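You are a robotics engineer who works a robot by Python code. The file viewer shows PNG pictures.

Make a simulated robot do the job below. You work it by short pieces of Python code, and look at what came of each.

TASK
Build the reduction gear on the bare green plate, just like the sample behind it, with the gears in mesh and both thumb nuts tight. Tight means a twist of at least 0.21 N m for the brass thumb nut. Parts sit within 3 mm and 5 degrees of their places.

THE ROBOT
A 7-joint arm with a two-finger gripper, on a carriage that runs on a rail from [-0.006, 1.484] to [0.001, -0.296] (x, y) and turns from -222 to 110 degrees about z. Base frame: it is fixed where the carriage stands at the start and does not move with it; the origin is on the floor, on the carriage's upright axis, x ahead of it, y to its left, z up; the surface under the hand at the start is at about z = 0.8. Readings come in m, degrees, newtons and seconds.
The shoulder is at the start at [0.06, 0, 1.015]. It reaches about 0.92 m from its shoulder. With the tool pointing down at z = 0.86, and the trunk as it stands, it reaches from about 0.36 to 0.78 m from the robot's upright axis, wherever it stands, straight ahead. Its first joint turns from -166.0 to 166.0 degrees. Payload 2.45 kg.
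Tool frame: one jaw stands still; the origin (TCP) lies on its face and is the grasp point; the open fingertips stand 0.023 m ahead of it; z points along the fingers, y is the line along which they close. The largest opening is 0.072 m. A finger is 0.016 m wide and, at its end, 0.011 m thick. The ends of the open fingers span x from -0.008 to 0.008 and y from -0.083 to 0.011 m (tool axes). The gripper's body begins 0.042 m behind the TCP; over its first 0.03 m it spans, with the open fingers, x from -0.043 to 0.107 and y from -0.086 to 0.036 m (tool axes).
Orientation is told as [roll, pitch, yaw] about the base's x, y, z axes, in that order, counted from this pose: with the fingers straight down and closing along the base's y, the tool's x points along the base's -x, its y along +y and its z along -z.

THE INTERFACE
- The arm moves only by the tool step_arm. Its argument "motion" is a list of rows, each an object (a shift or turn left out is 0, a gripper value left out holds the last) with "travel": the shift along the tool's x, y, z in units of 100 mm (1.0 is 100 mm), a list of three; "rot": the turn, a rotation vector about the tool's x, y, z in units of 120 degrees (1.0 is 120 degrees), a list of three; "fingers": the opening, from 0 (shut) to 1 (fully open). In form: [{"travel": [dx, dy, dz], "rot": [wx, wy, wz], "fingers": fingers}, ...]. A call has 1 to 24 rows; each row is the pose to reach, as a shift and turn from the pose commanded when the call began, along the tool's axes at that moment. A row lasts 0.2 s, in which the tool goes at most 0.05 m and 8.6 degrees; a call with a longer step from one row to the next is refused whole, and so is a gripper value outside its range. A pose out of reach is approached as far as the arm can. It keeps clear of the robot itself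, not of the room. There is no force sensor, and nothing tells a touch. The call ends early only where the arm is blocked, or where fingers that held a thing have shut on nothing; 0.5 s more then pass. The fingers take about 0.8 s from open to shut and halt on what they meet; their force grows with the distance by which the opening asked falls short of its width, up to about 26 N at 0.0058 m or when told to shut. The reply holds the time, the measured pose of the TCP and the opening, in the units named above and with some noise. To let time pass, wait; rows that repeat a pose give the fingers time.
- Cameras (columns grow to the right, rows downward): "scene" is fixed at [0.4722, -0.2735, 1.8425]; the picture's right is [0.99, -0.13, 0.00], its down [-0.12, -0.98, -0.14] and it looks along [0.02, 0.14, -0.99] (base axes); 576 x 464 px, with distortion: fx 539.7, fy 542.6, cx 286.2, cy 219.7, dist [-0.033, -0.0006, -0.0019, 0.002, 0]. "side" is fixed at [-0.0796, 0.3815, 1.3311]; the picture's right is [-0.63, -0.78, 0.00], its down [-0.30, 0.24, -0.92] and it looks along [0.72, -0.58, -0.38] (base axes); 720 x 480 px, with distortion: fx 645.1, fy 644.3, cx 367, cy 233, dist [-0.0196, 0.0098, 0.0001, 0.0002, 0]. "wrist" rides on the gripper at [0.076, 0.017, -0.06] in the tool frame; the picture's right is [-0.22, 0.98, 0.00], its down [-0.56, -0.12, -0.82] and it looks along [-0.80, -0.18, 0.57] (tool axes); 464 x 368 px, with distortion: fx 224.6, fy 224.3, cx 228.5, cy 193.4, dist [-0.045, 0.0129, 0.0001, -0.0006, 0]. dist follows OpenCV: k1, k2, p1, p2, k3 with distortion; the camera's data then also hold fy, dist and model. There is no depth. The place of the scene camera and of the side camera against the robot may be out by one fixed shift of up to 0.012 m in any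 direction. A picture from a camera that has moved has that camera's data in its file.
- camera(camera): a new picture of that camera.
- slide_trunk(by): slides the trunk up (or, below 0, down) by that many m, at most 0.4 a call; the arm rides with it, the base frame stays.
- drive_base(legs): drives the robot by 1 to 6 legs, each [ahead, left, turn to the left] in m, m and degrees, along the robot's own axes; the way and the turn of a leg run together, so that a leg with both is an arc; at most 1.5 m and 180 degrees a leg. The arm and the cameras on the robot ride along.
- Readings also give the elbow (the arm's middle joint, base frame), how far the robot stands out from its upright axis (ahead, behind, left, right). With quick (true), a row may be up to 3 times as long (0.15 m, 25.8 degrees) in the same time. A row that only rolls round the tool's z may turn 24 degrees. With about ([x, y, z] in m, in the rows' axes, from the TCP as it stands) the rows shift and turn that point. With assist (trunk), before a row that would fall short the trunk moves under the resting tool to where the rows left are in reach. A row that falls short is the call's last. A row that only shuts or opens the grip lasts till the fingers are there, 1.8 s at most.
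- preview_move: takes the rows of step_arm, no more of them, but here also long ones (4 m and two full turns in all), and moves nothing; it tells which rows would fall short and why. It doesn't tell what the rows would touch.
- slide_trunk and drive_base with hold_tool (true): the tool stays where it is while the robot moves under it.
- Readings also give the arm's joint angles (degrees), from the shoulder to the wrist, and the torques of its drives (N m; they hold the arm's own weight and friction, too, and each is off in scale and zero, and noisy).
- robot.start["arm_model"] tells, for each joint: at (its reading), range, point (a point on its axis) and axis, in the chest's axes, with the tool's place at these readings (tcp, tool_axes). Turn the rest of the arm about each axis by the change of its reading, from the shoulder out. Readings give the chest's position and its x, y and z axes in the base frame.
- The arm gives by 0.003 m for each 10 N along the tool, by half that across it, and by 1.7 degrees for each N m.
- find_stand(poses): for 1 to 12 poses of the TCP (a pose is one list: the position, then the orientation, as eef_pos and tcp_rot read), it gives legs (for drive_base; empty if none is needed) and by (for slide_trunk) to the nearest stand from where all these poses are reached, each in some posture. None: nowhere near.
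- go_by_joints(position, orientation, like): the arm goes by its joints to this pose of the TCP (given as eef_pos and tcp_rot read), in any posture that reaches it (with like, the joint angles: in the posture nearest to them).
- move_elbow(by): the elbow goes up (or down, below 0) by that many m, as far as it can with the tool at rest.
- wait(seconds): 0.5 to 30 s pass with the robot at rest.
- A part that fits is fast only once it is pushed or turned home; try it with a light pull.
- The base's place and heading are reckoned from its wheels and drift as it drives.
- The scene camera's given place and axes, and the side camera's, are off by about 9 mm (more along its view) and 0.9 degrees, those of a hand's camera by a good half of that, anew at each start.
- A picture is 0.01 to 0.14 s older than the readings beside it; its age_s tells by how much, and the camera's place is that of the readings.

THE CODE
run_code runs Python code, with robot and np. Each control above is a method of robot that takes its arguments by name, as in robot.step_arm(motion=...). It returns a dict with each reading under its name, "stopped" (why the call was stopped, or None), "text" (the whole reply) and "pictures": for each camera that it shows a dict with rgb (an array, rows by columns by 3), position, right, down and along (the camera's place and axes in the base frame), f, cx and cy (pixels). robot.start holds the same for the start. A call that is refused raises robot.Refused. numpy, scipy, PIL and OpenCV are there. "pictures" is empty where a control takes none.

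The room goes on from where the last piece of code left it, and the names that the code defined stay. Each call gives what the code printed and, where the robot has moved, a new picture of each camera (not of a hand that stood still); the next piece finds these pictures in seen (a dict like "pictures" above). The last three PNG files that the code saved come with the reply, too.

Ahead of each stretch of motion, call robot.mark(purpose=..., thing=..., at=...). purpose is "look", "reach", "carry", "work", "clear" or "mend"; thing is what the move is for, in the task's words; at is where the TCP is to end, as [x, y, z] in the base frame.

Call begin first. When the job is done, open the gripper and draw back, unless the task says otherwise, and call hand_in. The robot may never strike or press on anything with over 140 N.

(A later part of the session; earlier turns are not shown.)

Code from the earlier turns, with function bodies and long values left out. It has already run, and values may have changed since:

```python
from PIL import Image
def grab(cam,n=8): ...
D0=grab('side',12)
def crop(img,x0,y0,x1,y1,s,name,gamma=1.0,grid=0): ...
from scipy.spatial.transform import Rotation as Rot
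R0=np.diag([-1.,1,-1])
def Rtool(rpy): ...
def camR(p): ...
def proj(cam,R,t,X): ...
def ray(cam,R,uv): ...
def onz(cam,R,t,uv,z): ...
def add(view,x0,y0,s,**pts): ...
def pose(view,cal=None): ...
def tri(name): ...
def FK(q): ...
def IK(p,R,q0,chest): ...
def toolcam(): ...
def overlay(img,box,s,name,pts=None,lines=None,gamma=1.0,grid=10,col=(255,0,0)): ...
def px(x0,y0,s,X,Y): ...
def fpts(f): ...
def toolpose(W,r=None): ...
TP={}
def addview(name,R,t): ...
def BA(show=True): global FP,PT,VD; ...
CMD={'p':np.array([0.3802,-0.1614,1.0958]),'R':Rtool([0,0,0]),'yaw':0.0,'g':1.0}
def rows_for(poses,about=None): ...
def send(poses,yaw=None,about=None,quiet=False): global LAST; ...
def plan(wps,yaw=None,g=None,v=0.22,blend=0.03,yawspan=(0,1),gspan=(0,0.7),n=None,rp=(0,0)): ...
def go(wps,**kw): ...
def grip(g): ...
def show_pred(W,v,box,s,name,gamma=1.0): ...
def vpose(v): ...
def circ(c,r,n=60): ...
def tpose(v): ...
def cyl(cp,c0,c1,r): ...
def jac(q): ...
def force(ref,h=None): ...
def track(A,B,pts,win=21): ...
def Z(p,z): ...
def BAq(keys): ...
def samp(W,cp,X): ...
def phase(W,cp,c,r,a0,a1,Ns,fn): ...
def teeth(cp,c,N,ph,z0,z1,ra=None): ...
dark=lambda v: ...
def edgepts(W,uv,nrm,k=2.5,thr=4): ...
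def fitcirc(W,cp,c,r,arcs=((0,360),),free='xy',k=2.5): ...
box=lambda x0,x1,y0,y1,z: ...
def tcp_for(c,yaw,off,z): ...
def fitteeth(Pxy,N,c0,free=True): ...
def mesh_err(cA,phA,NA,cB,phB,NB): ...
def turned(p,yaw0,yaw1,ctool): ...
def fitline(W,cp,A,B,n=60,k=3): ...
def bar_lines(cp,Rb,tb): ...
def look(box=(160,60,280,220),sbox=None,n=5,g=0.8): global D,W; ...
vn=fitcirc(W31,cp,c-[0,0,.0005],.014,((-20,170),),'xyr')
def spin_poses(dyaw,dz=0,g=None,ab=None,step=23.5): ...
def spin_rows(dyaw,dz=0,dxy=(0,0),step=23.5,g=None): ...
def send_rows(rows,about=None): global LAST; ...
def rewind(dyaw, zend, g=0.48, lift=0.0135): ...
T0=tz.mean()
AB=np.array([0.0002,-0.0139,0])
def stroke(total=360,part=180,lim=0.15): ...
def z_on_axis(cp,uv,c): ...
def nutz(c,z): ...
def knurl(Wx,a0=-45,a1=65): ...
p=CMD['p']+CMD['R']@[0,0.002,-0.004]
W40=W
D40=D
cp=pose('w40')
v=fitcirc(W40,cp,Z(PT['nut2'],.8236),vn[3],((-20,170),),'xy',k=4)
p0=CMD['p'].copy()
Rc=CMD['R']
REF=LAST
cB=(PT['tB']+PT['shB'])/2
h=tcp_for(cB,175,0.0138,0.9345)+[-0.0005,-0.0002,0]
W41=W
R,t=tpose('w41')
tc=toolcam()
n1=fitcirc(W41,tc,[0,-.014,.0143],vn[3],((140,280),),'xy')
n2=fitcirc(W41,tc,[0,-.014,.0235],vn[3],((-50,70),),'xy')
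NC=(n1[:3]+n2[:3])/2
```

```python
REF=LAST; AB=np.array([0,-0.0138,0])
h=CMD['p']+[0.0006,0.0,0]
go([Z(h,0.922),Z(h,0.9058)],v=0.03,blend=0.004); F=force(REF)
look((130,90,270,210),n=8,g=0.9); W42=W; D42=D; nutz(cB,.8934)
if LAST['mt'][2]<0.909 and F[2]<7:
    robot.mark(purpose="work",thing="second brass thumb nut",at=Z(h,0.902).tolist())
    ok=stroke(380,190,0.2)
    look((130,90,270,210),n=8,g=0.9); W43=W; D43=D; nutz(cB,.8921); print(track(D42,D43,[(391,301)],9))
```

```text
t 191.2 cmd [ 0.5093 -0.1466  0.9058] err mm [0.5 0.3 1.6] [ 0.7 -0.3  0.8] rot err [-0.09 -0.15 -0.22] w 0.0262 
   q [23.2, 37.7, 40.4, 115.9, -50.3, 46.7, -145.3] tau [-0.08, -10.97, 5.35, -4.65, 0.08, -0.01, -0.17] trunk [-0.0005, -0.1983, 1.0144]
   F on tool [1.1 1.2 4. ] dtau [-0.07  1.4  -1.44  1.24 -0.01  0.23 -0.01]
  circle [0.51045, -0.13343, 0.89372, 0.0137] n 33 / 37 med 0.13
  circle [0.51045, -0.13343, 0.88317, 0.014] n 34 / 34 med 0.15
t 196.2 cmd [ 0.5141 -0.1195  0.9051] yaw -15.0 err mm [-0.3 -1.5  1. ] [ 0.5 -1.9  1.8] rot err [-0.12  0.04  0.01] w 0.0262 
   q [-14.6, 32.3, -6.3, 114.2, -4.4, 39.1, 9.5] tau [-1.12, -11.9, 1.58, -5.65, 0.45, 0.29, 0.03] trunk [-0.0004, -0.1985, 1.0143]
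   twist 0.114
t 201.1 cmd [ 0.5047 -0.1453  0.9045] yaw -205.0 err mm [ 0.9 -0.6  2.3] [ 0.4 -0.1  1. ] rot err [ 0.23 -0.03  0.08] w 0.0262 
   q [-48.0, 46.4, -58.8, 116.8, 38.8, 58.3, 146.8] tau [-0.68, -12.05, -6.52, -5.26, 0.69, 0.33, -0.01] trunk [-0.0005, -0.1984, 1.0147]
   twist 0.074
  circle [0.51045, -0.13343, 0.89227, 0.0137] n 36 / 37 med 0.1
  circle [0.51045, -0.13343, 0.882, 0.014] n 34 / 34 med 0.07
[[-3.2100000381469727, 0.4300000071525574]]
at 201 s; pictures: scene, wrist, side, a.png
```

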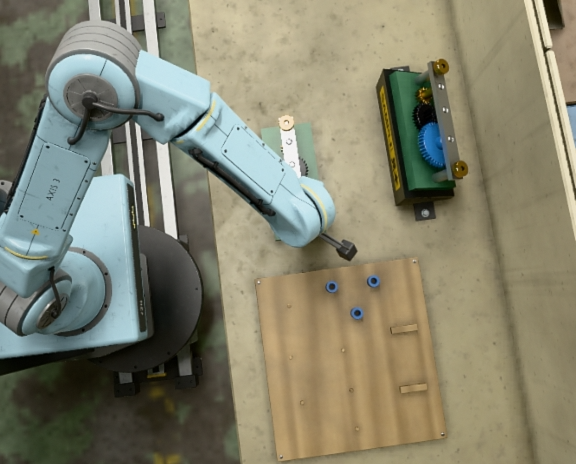

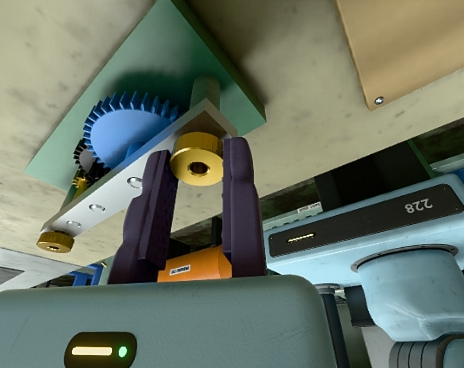

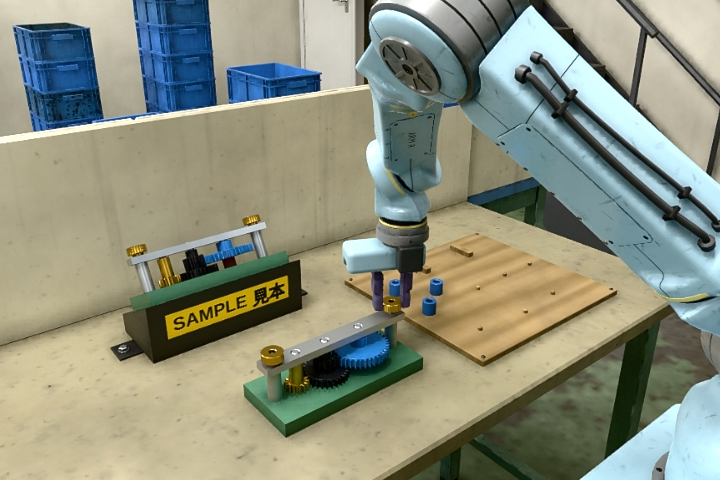

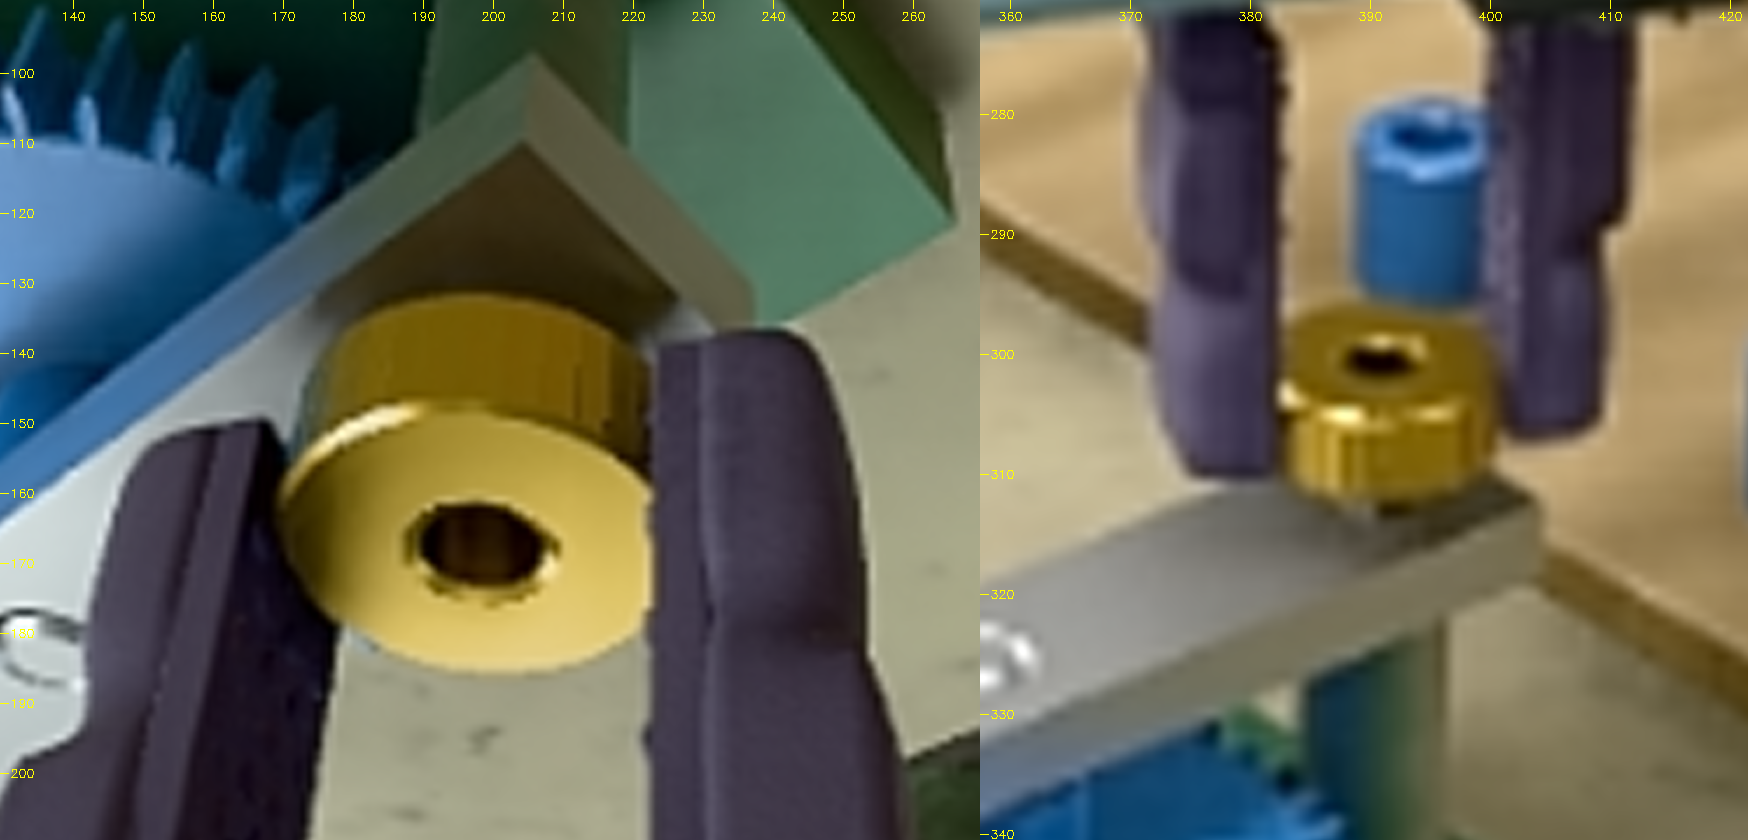

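```python
def rewind(dyaw,zend,g=0.48,lift=0.0135):
    p0=CMD['p'].copy(); R0_=CMD['R']; R1=Rtool([0,0,CMD['yaw']+dyaw]); c=p0+R0_@AB; p1=c-R1@AB
    rows=[]; row=lambda p,a,g:{'travel':(R0_.T@(p-p0)/0.1).tolist(),'rot':[0,0,-a/120],'fingers':g}
    rows.append(row(p0,0,g))
    rows.append(row(Z(p0+R0_@[0,0.002,0],zend+0.003),0,g))
    pb=Z(p1+R1@[0,0.0028,0],zend+lift); rows.append(row(pb,0,g))
    n=int(np.ceil((abs(dyaw)-12)/23.8))
    for a in np.r_[6,6+(dyaw-12)*np.arange(1,n+1)/n,dyaw]: rows.append(row(pb,float(a),g))
    rows.append(row(Z(p1+R1@[0,0.0024,0],zend+0.009),dyaw,g)); rows.append(row(Z(p1+R1@[0,0.0018,0],zend+0.002),dyaw,g)); rows.append(row(Z(p1,zend),dyaw,g))
    return send_rows(rows)
REF=LAST
go([Z(CMD['p'],0.9076)],v=0.02); F=force(REF); print(track(W43,grab('wrist',4),[(204,108),(97,208)]))
ok=F[2]<-4.5
for k in range(2):
    if not ok: break
    r=rewind(380,0.9062-0.00132*k)
    if r['stopped']: break
    grip(0.335); ok=stroke(380,190,0.2)
    look((130,90,270,210),n=8,g=0.9); nutz(cB,.8909-.0013*k); print(track(D43,D,[(391,301)],9))
W44=W; D44=D
```

```text
t 201.6 cmd [ 0.5047 -0.1453  0.9076] err mm [ 1.  -0.6 -0.8] [ 0.3 -0.1 -2.1] rot err [0.17 0.01 0.  ] w 0.0262 
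   q [-48.1, 46.3, -58.8, 116.8, 38.7, 58.3, 146.8] tau [-0.6, -14.68, -9.97, -5.91, 0.37, 0.09, -0.17] trunk [-0.0001, -0.1983, 1.0145]
   F on tool [ 1.3  2.4 -9.9] dtau [ 0.08 -2.63 -3.45 -0.65 -0.32 -0.24 -0.16]
[[-0.11999999731779099, -0.0], [0.05999999865889549, 0.18000000715255737]]
t 206.9 cmd [ 0.5093 -0.1466  0.9062] yaw 175.0 err mm [-0.3 -1.1  0.8] [-1.5 -1.7  1.3] rot err [-0.01 -0.23 -0.14] w 0.0342 
   q [22.9, 37.5, 39.8, 116.0, -49.6, 46.1, -145.7] tau [-0.9, -12.23, 7.38, -5.4, 0.3, -0.42, -0.06] trunk [-0.0004, -0.1985, 1.0148]
t 207.6 cmd [ 0.5093 -0.1466  0.9062] err mm [-0.2 -0.7  0.7] [0.5 0.8 1.4] rot err [-0.1  -0.21 -0.14] w 0.0275 
   q [22.7, 37.5, 39.7, 116.0, -49.7, 46.2, -145.6] tau [-1.13, -12.25, 8.21, -5.6, 0.36, -0.43, -0.1] trunk [-0.0004, -0.1985, 1.0147]
t 212.8 cmd [ 0.5141 -0.1195  0.9055] yaw -15.0 err mm [-0.3 -2.3  2.5] [-0.7 -0.6  0.1] rot err [ 0.02  0.18 -0.44] w 0.0275 
   q [-15.2, 32.5, -7.0, 114.1, -3.5, 39.4, 8.9] tau [-1.18, -13.48, 1.69, -6.38, 0.51, -0.05, -0.04] trunk [-0.0003, -0.1985, 1.0147]
   twist 0.044
t 217.7 cmd [ 0.5047 -0.1453  0.9049] yaw -205.0 err mm [ 0.2  0.9 -0.4] [ 1.5 -0.6 -0.1] rot err [-0.07 -0.03 -0.26] w 0.0275 
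   q [-49.0, 47.6, -60.5, 116.8, 39.7, 59.6, 145.5] tau [-1.02, -12.37, -6.8, -5.21, 0.97, 0.45, -0.07] trunk [-0.0005, -0.1985, 1.0147]
   twist 0.014
  circle [0.51045, -0.13343, 0.89126, 0.0137] n 35 / 37 med 0.23
  circle [0.51045, -0.13343, 0.88076, 0.014] n 34 / 34 med 0.1
[[0.23000000417232513, 0.8700000047683716]]
t 223.1 cmd [ 0.5093 -0.1466  0.9049] yaw 175.0 err mm [ 0.2 -0.9 -0.4] [ 0.7 -1.2 -0.2] rot err [-0.21 -0.18 -0.01] w 0.034 
   q [22.0, 37.4, 38.7, 116.1, -49.3, 45.6, -145.8] tau [-0.47, -12.69, 6.38, -5.34, 0.18, -0.27, -0.11] trunk [-0.0004, -0.1984, 1.0147]
t 223.7 cmd [ 0.5093 -0.1466  0.9049] err mm [ 0.3 -0.7 -0.4] [0.  0.  0.3] rot err [ 0.07 -0.1  -0.14] w 0.0269 
   q [22.1, 37.4, 38.8, 116.1, -49.1, 45.5, -145.8] tau [-1.05, -12.37, 8.19, -5.48, 0.48, -0.71, -0.16] trunk [-0.0004, -0.1984, 1.0147]
t 228.7 cmd [ 0.5141 -0.1195  0.9042] yaw -15.0 err mm [-0.4 -1.9  0.6] [ 1.4 -1.7  0.2] rot err [-0.16 -0.22 -0.11] w 0.0266 
   q [-16.0, 32.7, -8.0, 114.3, -2.5, 38.6, 8.1] tau [-1.16, -13.03, 1.67, -4.36, 0.6, 0.8, 0.04] trunk [-0.0001, -0.1985, 1.0147]
   twist 0.124
t 233.6 cmd [ 0.5047 -0.1453  0.9036] yaw -205.0 err mm [-1.  -0.1  0. ] [ 0.4 -0.1 -1.4] rot err [ 0.12  0.09 -0.05] w 0.0266 
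   q [-49.6, 48.7, -61.7, 116.9, 40.6, 61.0, 143.9] tau [0.37, -12.81, -8.62, -5.93, 0.45, -0.01, -0.14] trunk [-0.0004, -0.1984, 1.0148]
   twist -0.056
  circle [0.51045, -0.13343, 0.88984, 0.0137] n 33 / 37 med 0.16
  circle [0.51045, -0.13343, 0.87949, 0.014] n 34 / 34 med 0.12
[[0.23999999463558197, 1.600000023841858]]
at 234 s; pictures: scene, wrist, side, a.png
```

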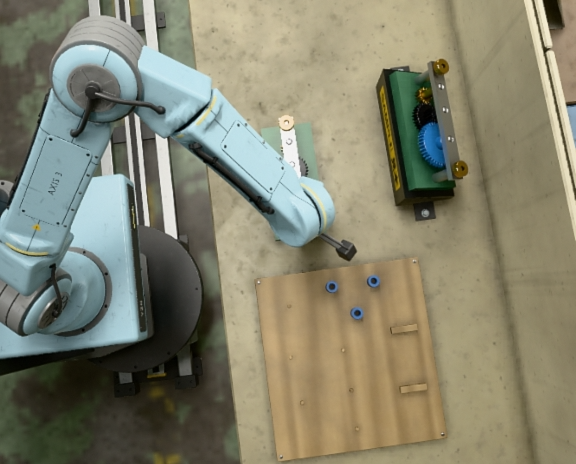

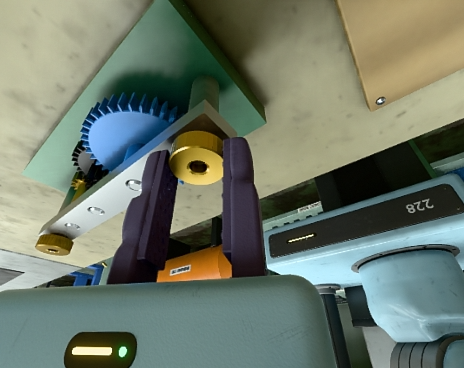

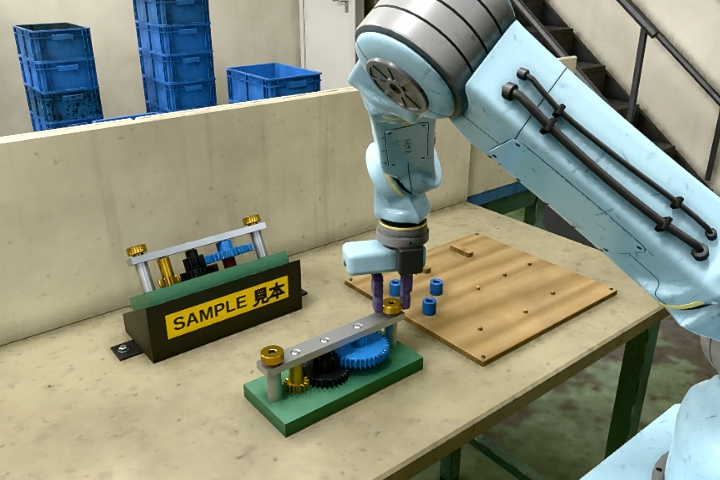

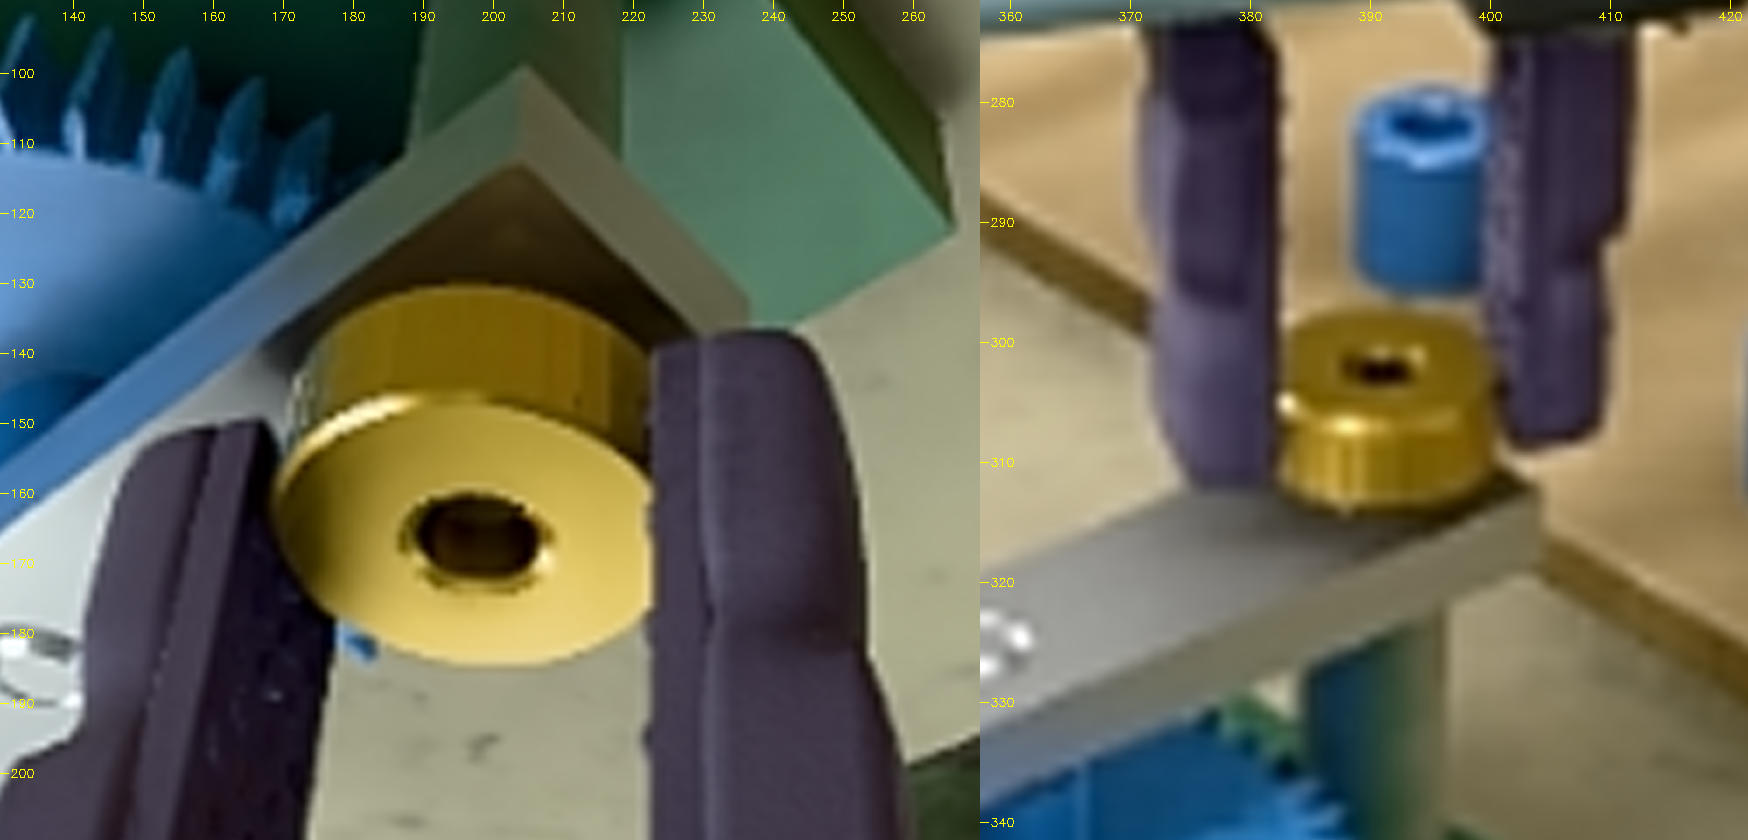

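```python
r=rewind(390,0.9034); assert not r['stopped']
grip(0)
r=send_rows(spin_rows(-190,-0.00066,(0,-0.0004),step=8.5),AB); print('   twist',round(r['joint torques'][6]-T0,3))
ok=stroke(144,144,0.2)
if ok: ok=stroke(48,24,0.2)
look((130,90,270,210),n=8,g=0.9); nutz(cB,.8886); W45=W; D45=D
```

```text
t 238.9 cmd [ 0.5118 -0.1466  0.9034] yaw 185.0 err mm [-0.4 -1.4  2.7] [ 1.8 -0.4  0.2] rot err [-0.1   0.07 -0.08] w 0.0348 
   q [23.0, 38.4, 40.2, 115.4, -50.6, 46.9, -155.5] tau [-0.56, -12.41, 6.8, -5.87, 0.09, -0.3, -0.04] trunk [-0.0004, -0.1983, 1.0148]
t 239.7 cmd [ 0.5118 -0.1466  0.9034] err mm [-0.1 -1.1  2.5] [ 2.1 -0.2  0.1] rot err [-0.16  0.06 -0.08] w 0.0265 
   q [22.9, 38.4, 40.2, 115.4, -50.6, 46.9, -155.4] tau [0.12, -12.93, 5.89, -5.45, -0.01, -0.01, -0.07] trunk [-0.0003, -0.1982, 1.0148]
t 244.7 cmd [ 0.5118 -0.1195  0.9027] yaw -5.0 err mm [-0.5 -0.7  1.6] [-0.8 -0.2  0.1] rot err [-0.18  0.   -0.44] w 0.0265 
   q [-15.9, 32.7, -7.8, 114.9, -2.3, 38.2, -1.4] tau [-0.9, -13.21, 0.96, -6.91, 0.41, -0.41, -0.08] trunk [0.0001, -0.1987, 1.0143]
   twist 0.004
t 248.4 cmd [ 0.5177 -0.1451  0.9022] yaw -149.0 err mm [ 0.5 -0.6  2.6] [ 0.2  0.3 -0.6] rot err [ 0.36 -0.01  0.61] w 0.0267 
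   q [-40.6, 42.2, -47.5, 114.2, 32.0, 51.7, 100.3] tau [0.72, -11.61, -7.51, -3.33, 0.01, 0.08, 0.3] trunk [0.0003, -0.1984, 1.0143]
   twist 0.384
  circle [0.51045, -0.13343, 0.88732, 0.0137] n 20 / 37 med 0.48
  circle [0.51045, -0.13343, 0.87442, 0.014] n 30 / 34 med 0.35
at 248 s; pictures: scene, wrist, side, a.png
```

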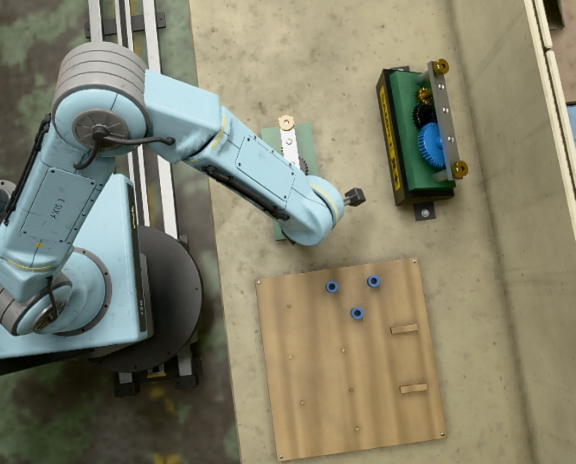

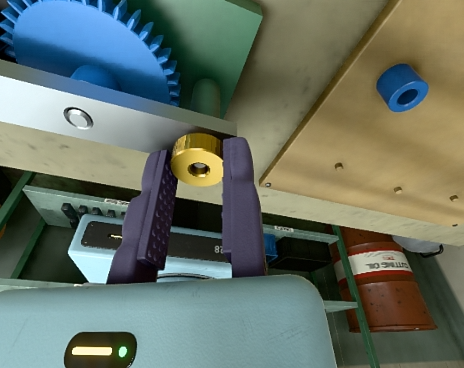

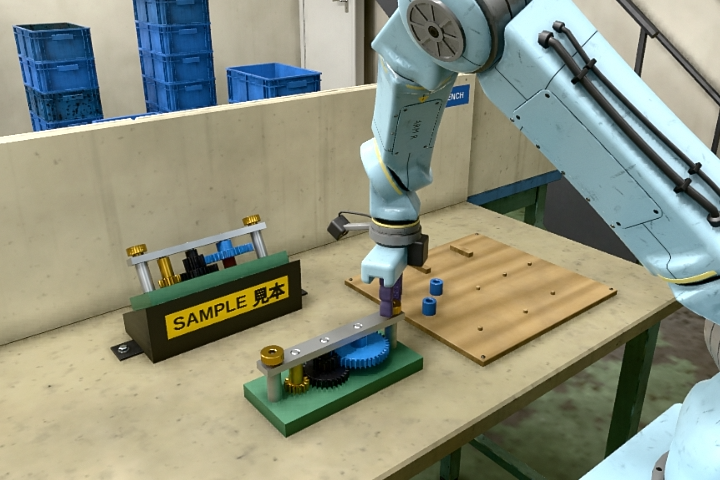

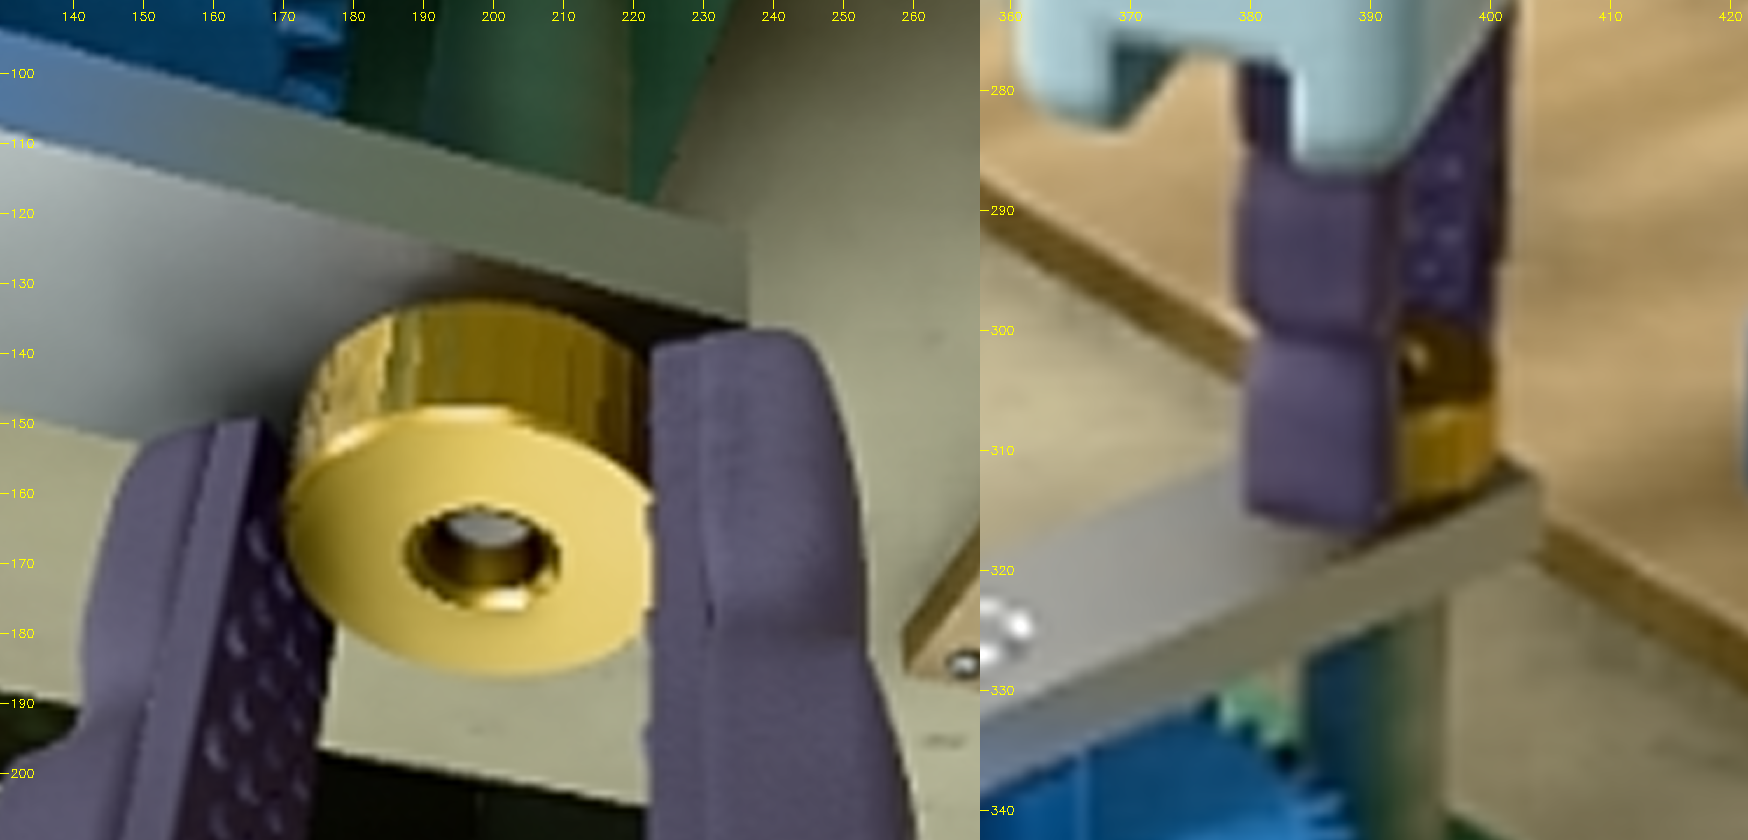

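```python
KN=[knurl(W45)]; WS=[W45]
for i in range(2):
    r=send_rows(spin_rows(-4,0,step=2),AB); print('   twist',round(r['joint torques'][6]-T0,3))
    Wx=grab('wrist',6); KN.append(knurl(Wx)); WS.append(Wx)
    if r['joint torques'][6]-T0>0.38: break
Image.fromarray(np.clip(np.vstack(KN)*1.5,0,255).astype(np.uint8)).resize((1320,150*len(KN))).save('b.png')
Image.fromarray(np.hstack([crop(w['rgb'],165,125,230,190,8,None,0.8) for w in WS])).save('a.png')
```

```text
t 249.1 cmd [ 0.5168 -0.1455  0.9022] yaw -153.0 err mm [0.5 0.4 0.6] [ 0.4 -0.7  0.3] rot err [0.21 0.02 0.43] w 0.0267 
   q [-41.5, 42.7, -48.8, 114.5, 32.8, 52.2, 103.4] tau [0.07, -11.73, -6.59, -4.66, 0.07, 0.17, 0.28] trunk [0.0001, -0.1986, 1.0143]
   twist 0.364
t 249.8 cmd [ 0.5159 -0.1459  0.9022] yaw -157.0 err mm [1.  0.6 0.5] [ 1.1 -0.1  0.4] rot err [0.1  0.15 0.45] w 0.0267 
   q [-42.2, 43.2, -49.9, 114.6, 33.5, 53.0, 106.3] tau [-0.18, -12.7, -6.89, -4.77, 0.45, 0.44, 0.25] trunk [0.0003, -0.1986, 1.0142]
   twist 0.334
at 250 s; pictures: scene, wrist, side, b.png, a.png
```

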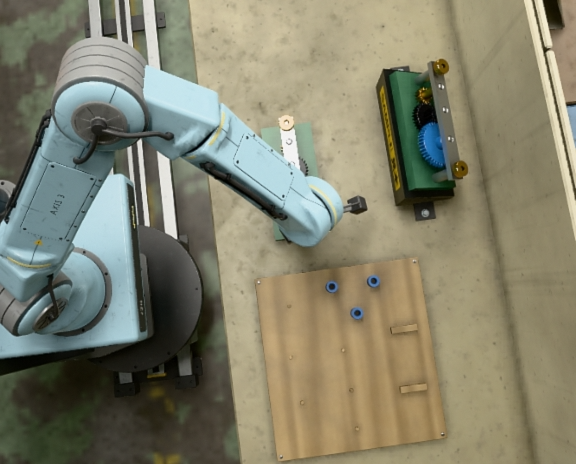

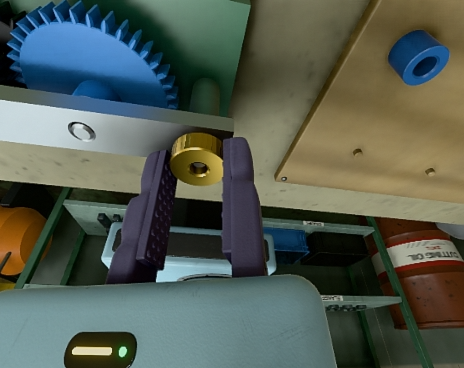

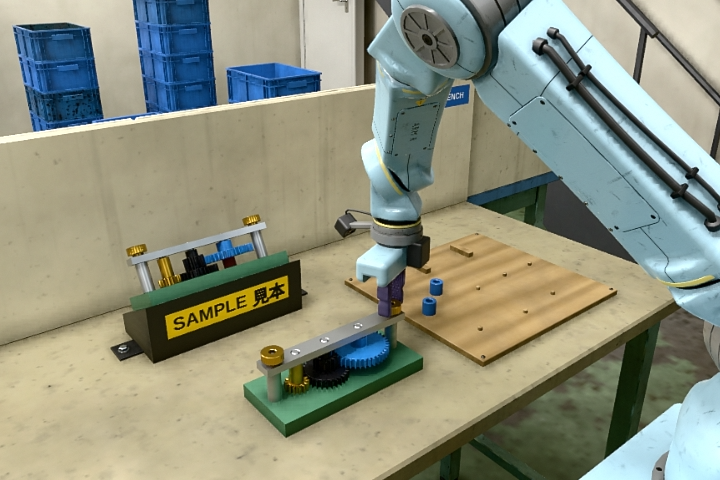

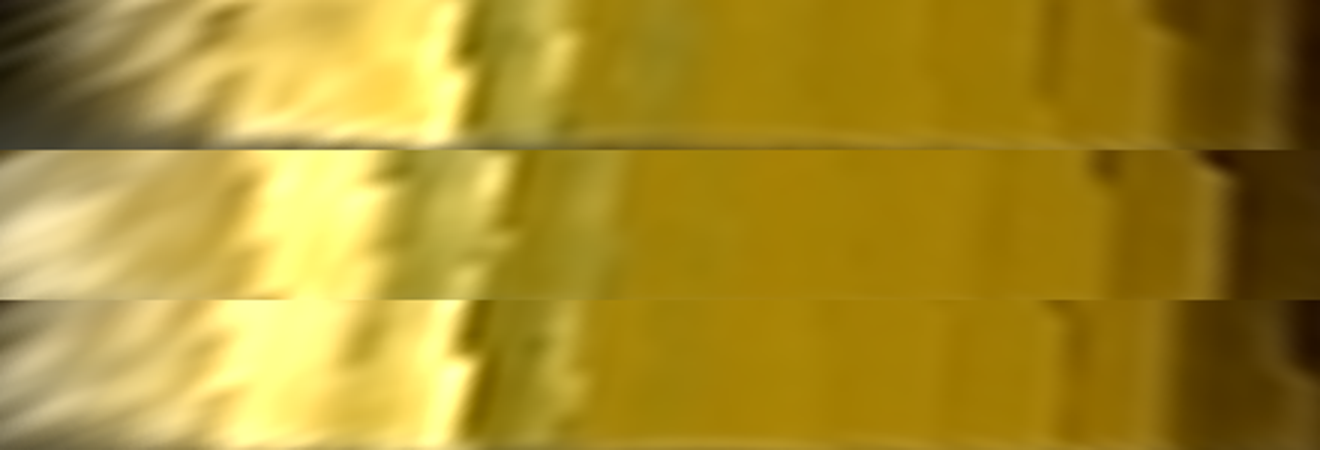

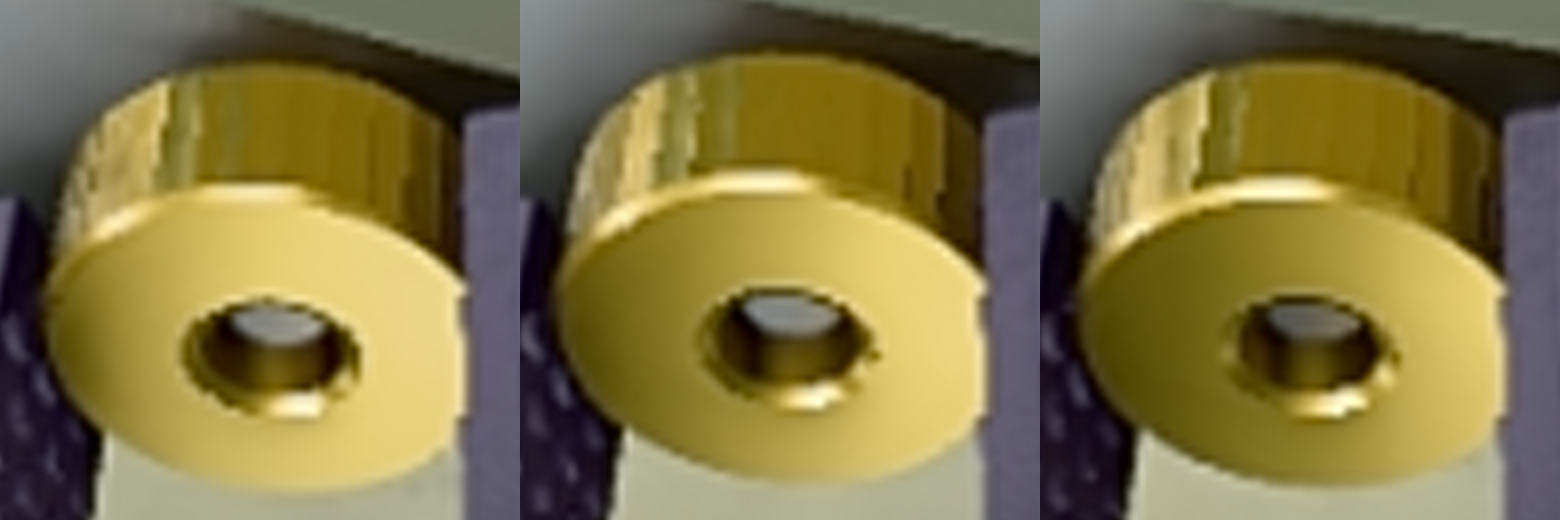

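```python
robot.mark(purpose="clear",thing="second brass thumb nut",at=[0.49,-0.25,1.04])
grip(0.55)
p=CMD['p']+CMD['R']@[0,0.0025,-0.004]
go([p,Z(p,0.98),[0.49,-0.25,1.04]],v=0.18,blend=[0.002,0.04],g=1.0,gspan=(0.2,1),yaw=-120,yawspan=(0.25,1))
WF=grab('wrist',8); DF=grab('side',12); SF=grab('scene',12); D=DF
nutz(PT['tA'],.8885); nutz(cB,.8885)
sp=pose('side')
fitcirc(DF,sp,Z(PT['H3'],.8445),.0374,((150,240),),'z',k=1.5); fitcirc(DF,sp,Z(PT['H2'],.830),.0272,((110,190),),'z',k=1.5)
print('plate, sample, tray shift px',track(D0,DF,[(245,385),(286,432),(420,358),(155,358),(170,335),(483,358)],13))
a=crop(DF['rgb'],110,200,440,445,5,'a.png',0.8)
crop(SF['rgb'],240,50,480,260,5,'b.png',0.9)
```

```text
t 250.6 cmd [ 0.5159 -0.1459  0.9022] err mm [0.8 0.  0.6] [ 1.4 -1.2 -0.1] rot err [ 0.04  0.14 -0.2 ] w 0.0398 
   q [-42.3, 43.2, -50.1, 114.6, 33.6, 53.0, 106.7] tau [-0.52, -12.65, -6.25, -4.9, 0.22, 0.36, -0.03] trunk [0.0003, -0.1987, 1.0143]
t 252.8 cmd [ 0.49 -0.25  1.04] err mm [-0.6 -0.4  0.1] [-0.5 -0.5 -0.5] rot err [0.32 0.03 0.06] w 0.072 
   q [-32.2, 23.4, -50.4, 111.4, 4.4, 64.9, 73.5] tau [-0.09, -9.71, -3.3, -7.34, -0.02, 0.23, -0.11] trunk [0.0001, -0.1987, 1.0143]
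  circle [0.50998, 0.05606, 0.88839, 0.0137] n 37 / 37 med 0.11
  circle [0.50998, 0.05606, 0.87843, 0.014] n 34 / 34 med 0.06
  circle [0.51045, -0.13343, 0.88885, 0.0137] n 30 / 37 med 0.12
  circle [0.51045, -0.13343, 0.87837, 0.014] n 23 / 34 med 0.13
  circle [0.51044, -0.07547, 0.84654, 0.0374] n 20 / 30 med 0.22
  circle [0.51039, -0.02127, 0.83112, 0.0272] n 25 / 27 med 0.32
plate, sample, tray shift px [[-0.09000000357627869, -0.11999999731779099], [-0.009999999776482582, -0.14000000059604645], [-0.029999999329447746, -0.03999999910593033], [-0.0, 0.009999999776482582], [-0.0, -0.0], [-0.03999999910593033, -0.10000000149011612]]
at 253 s; pictures: scene, wrist, side, a.png, b.png
```

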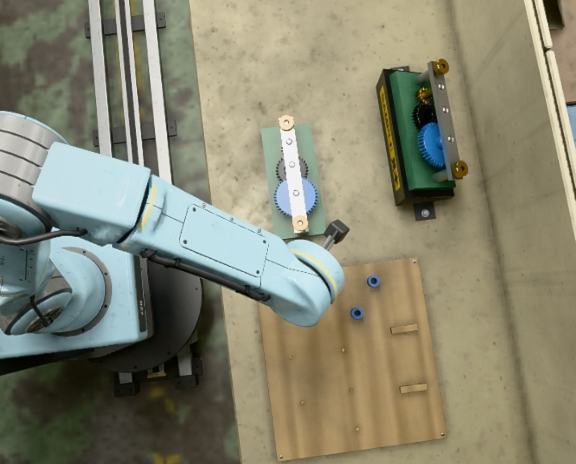

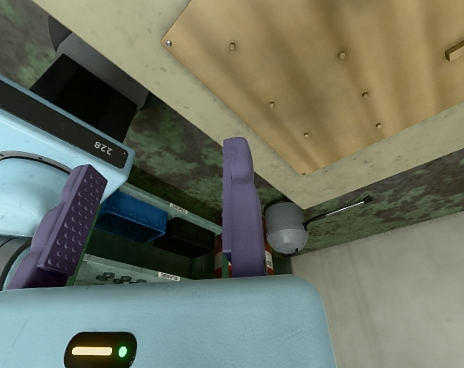

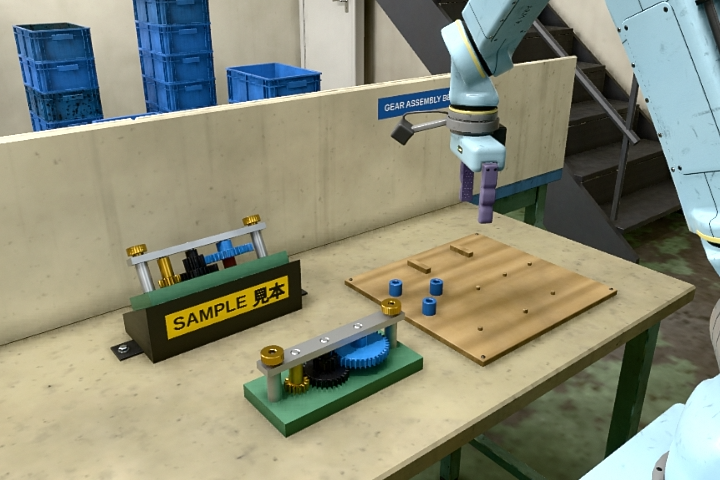

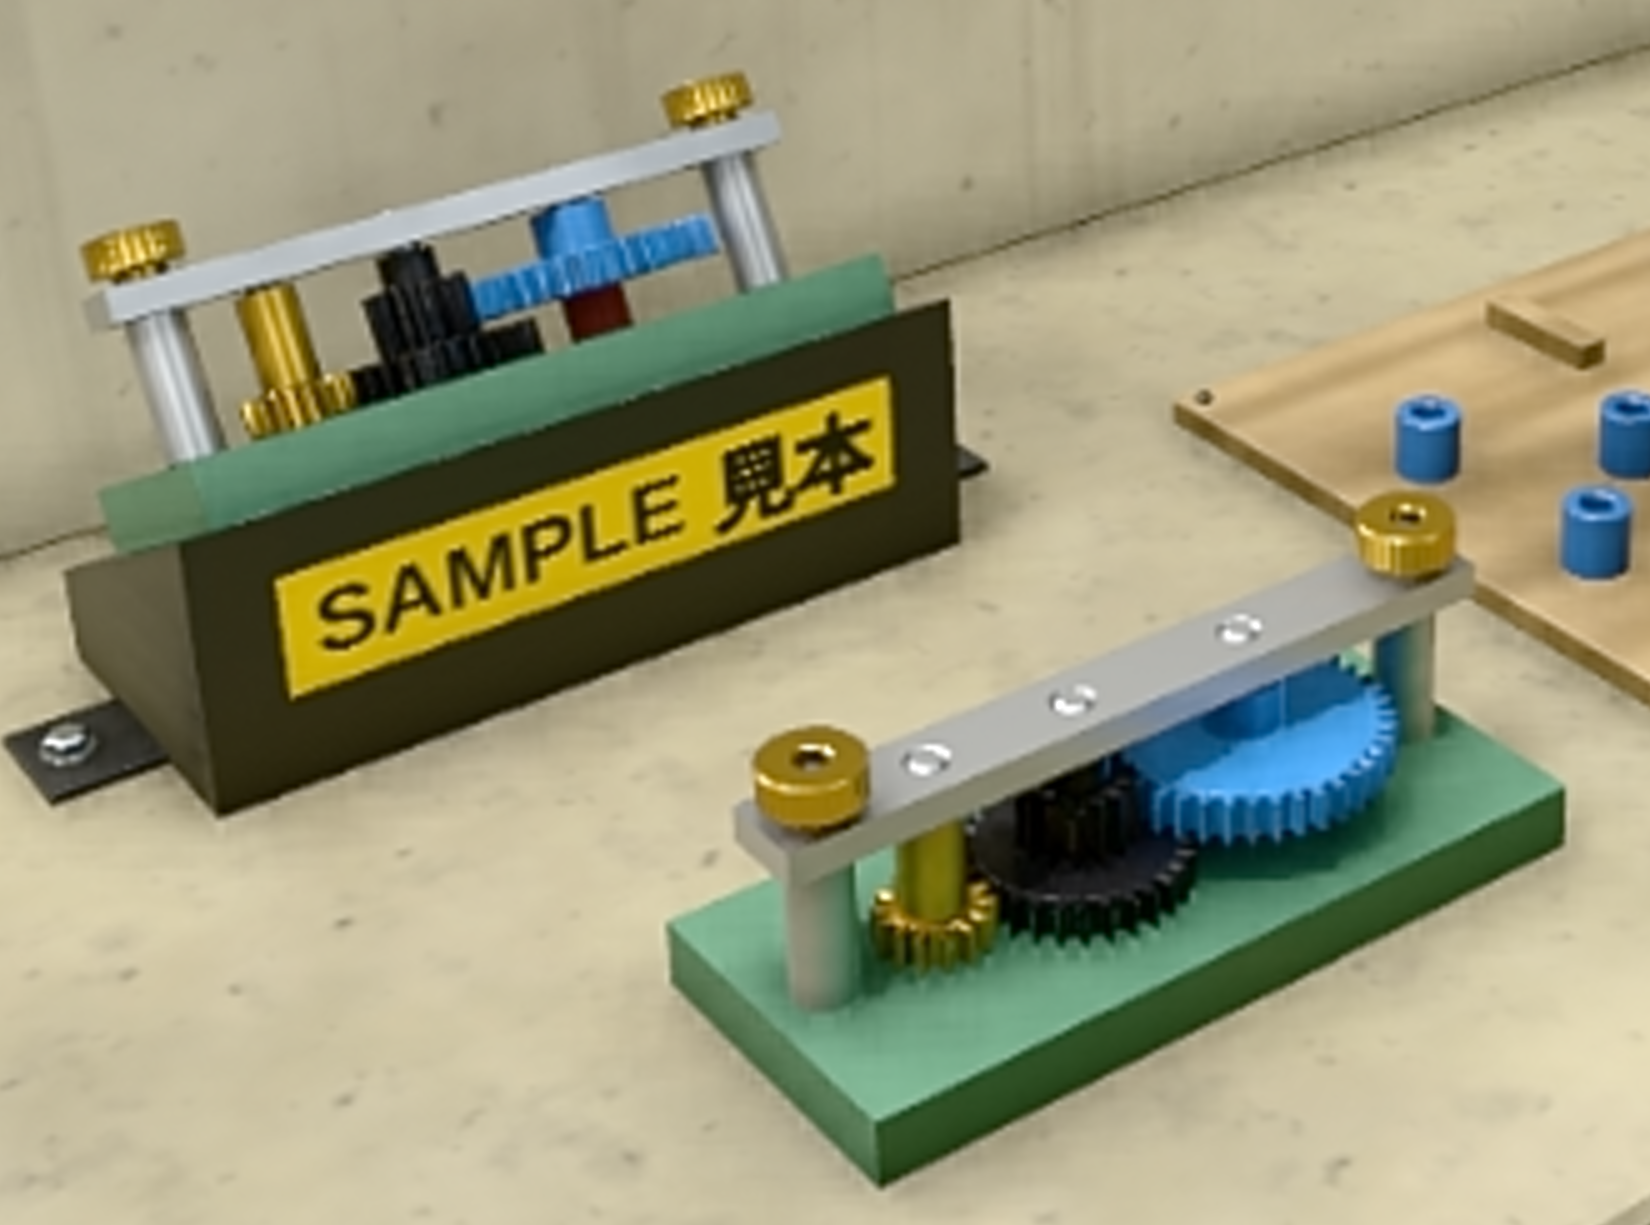

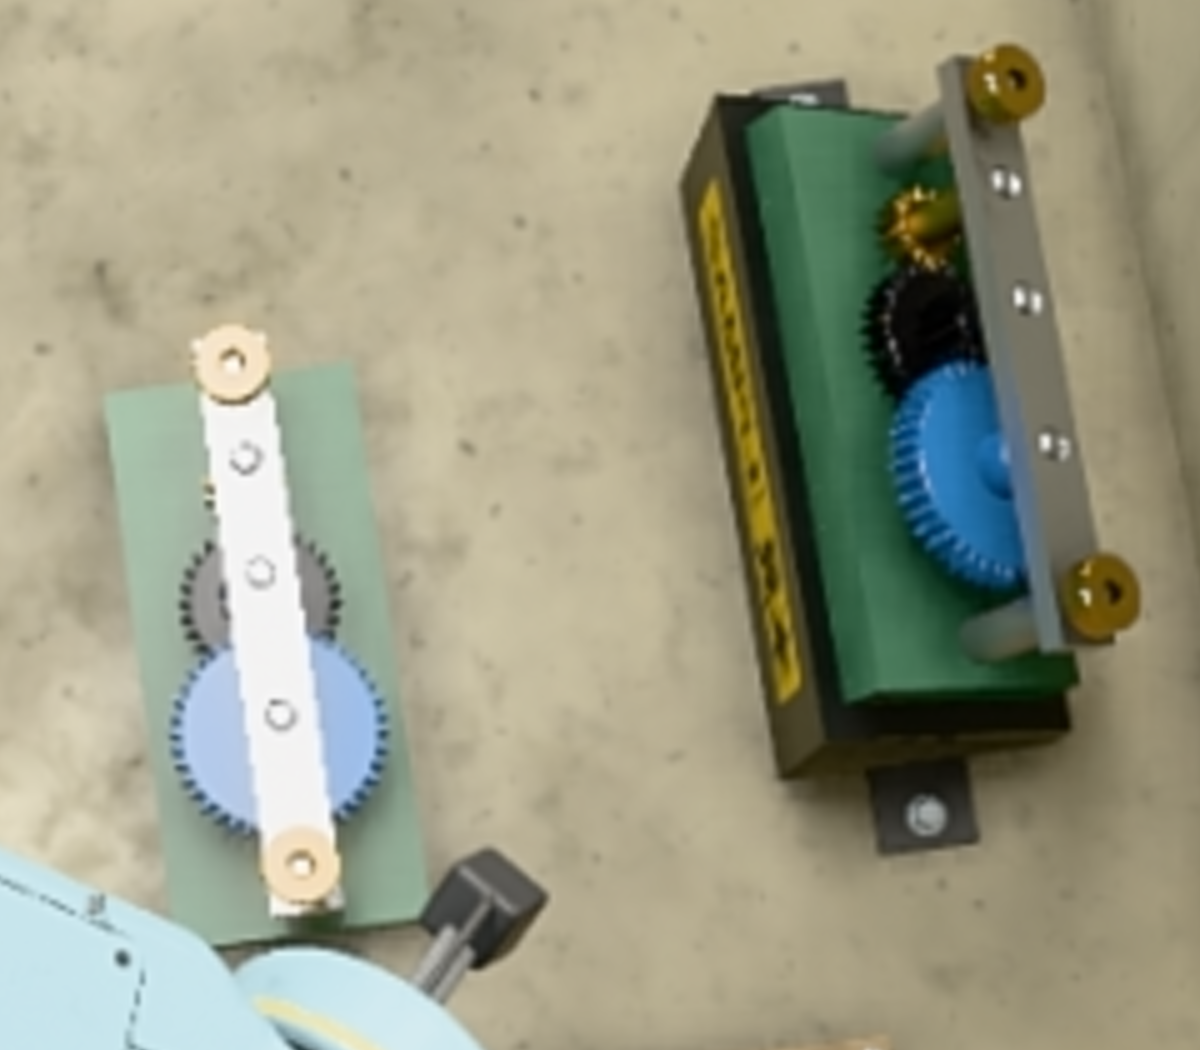

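Request:
hand_in()

```text
Handed in.
```

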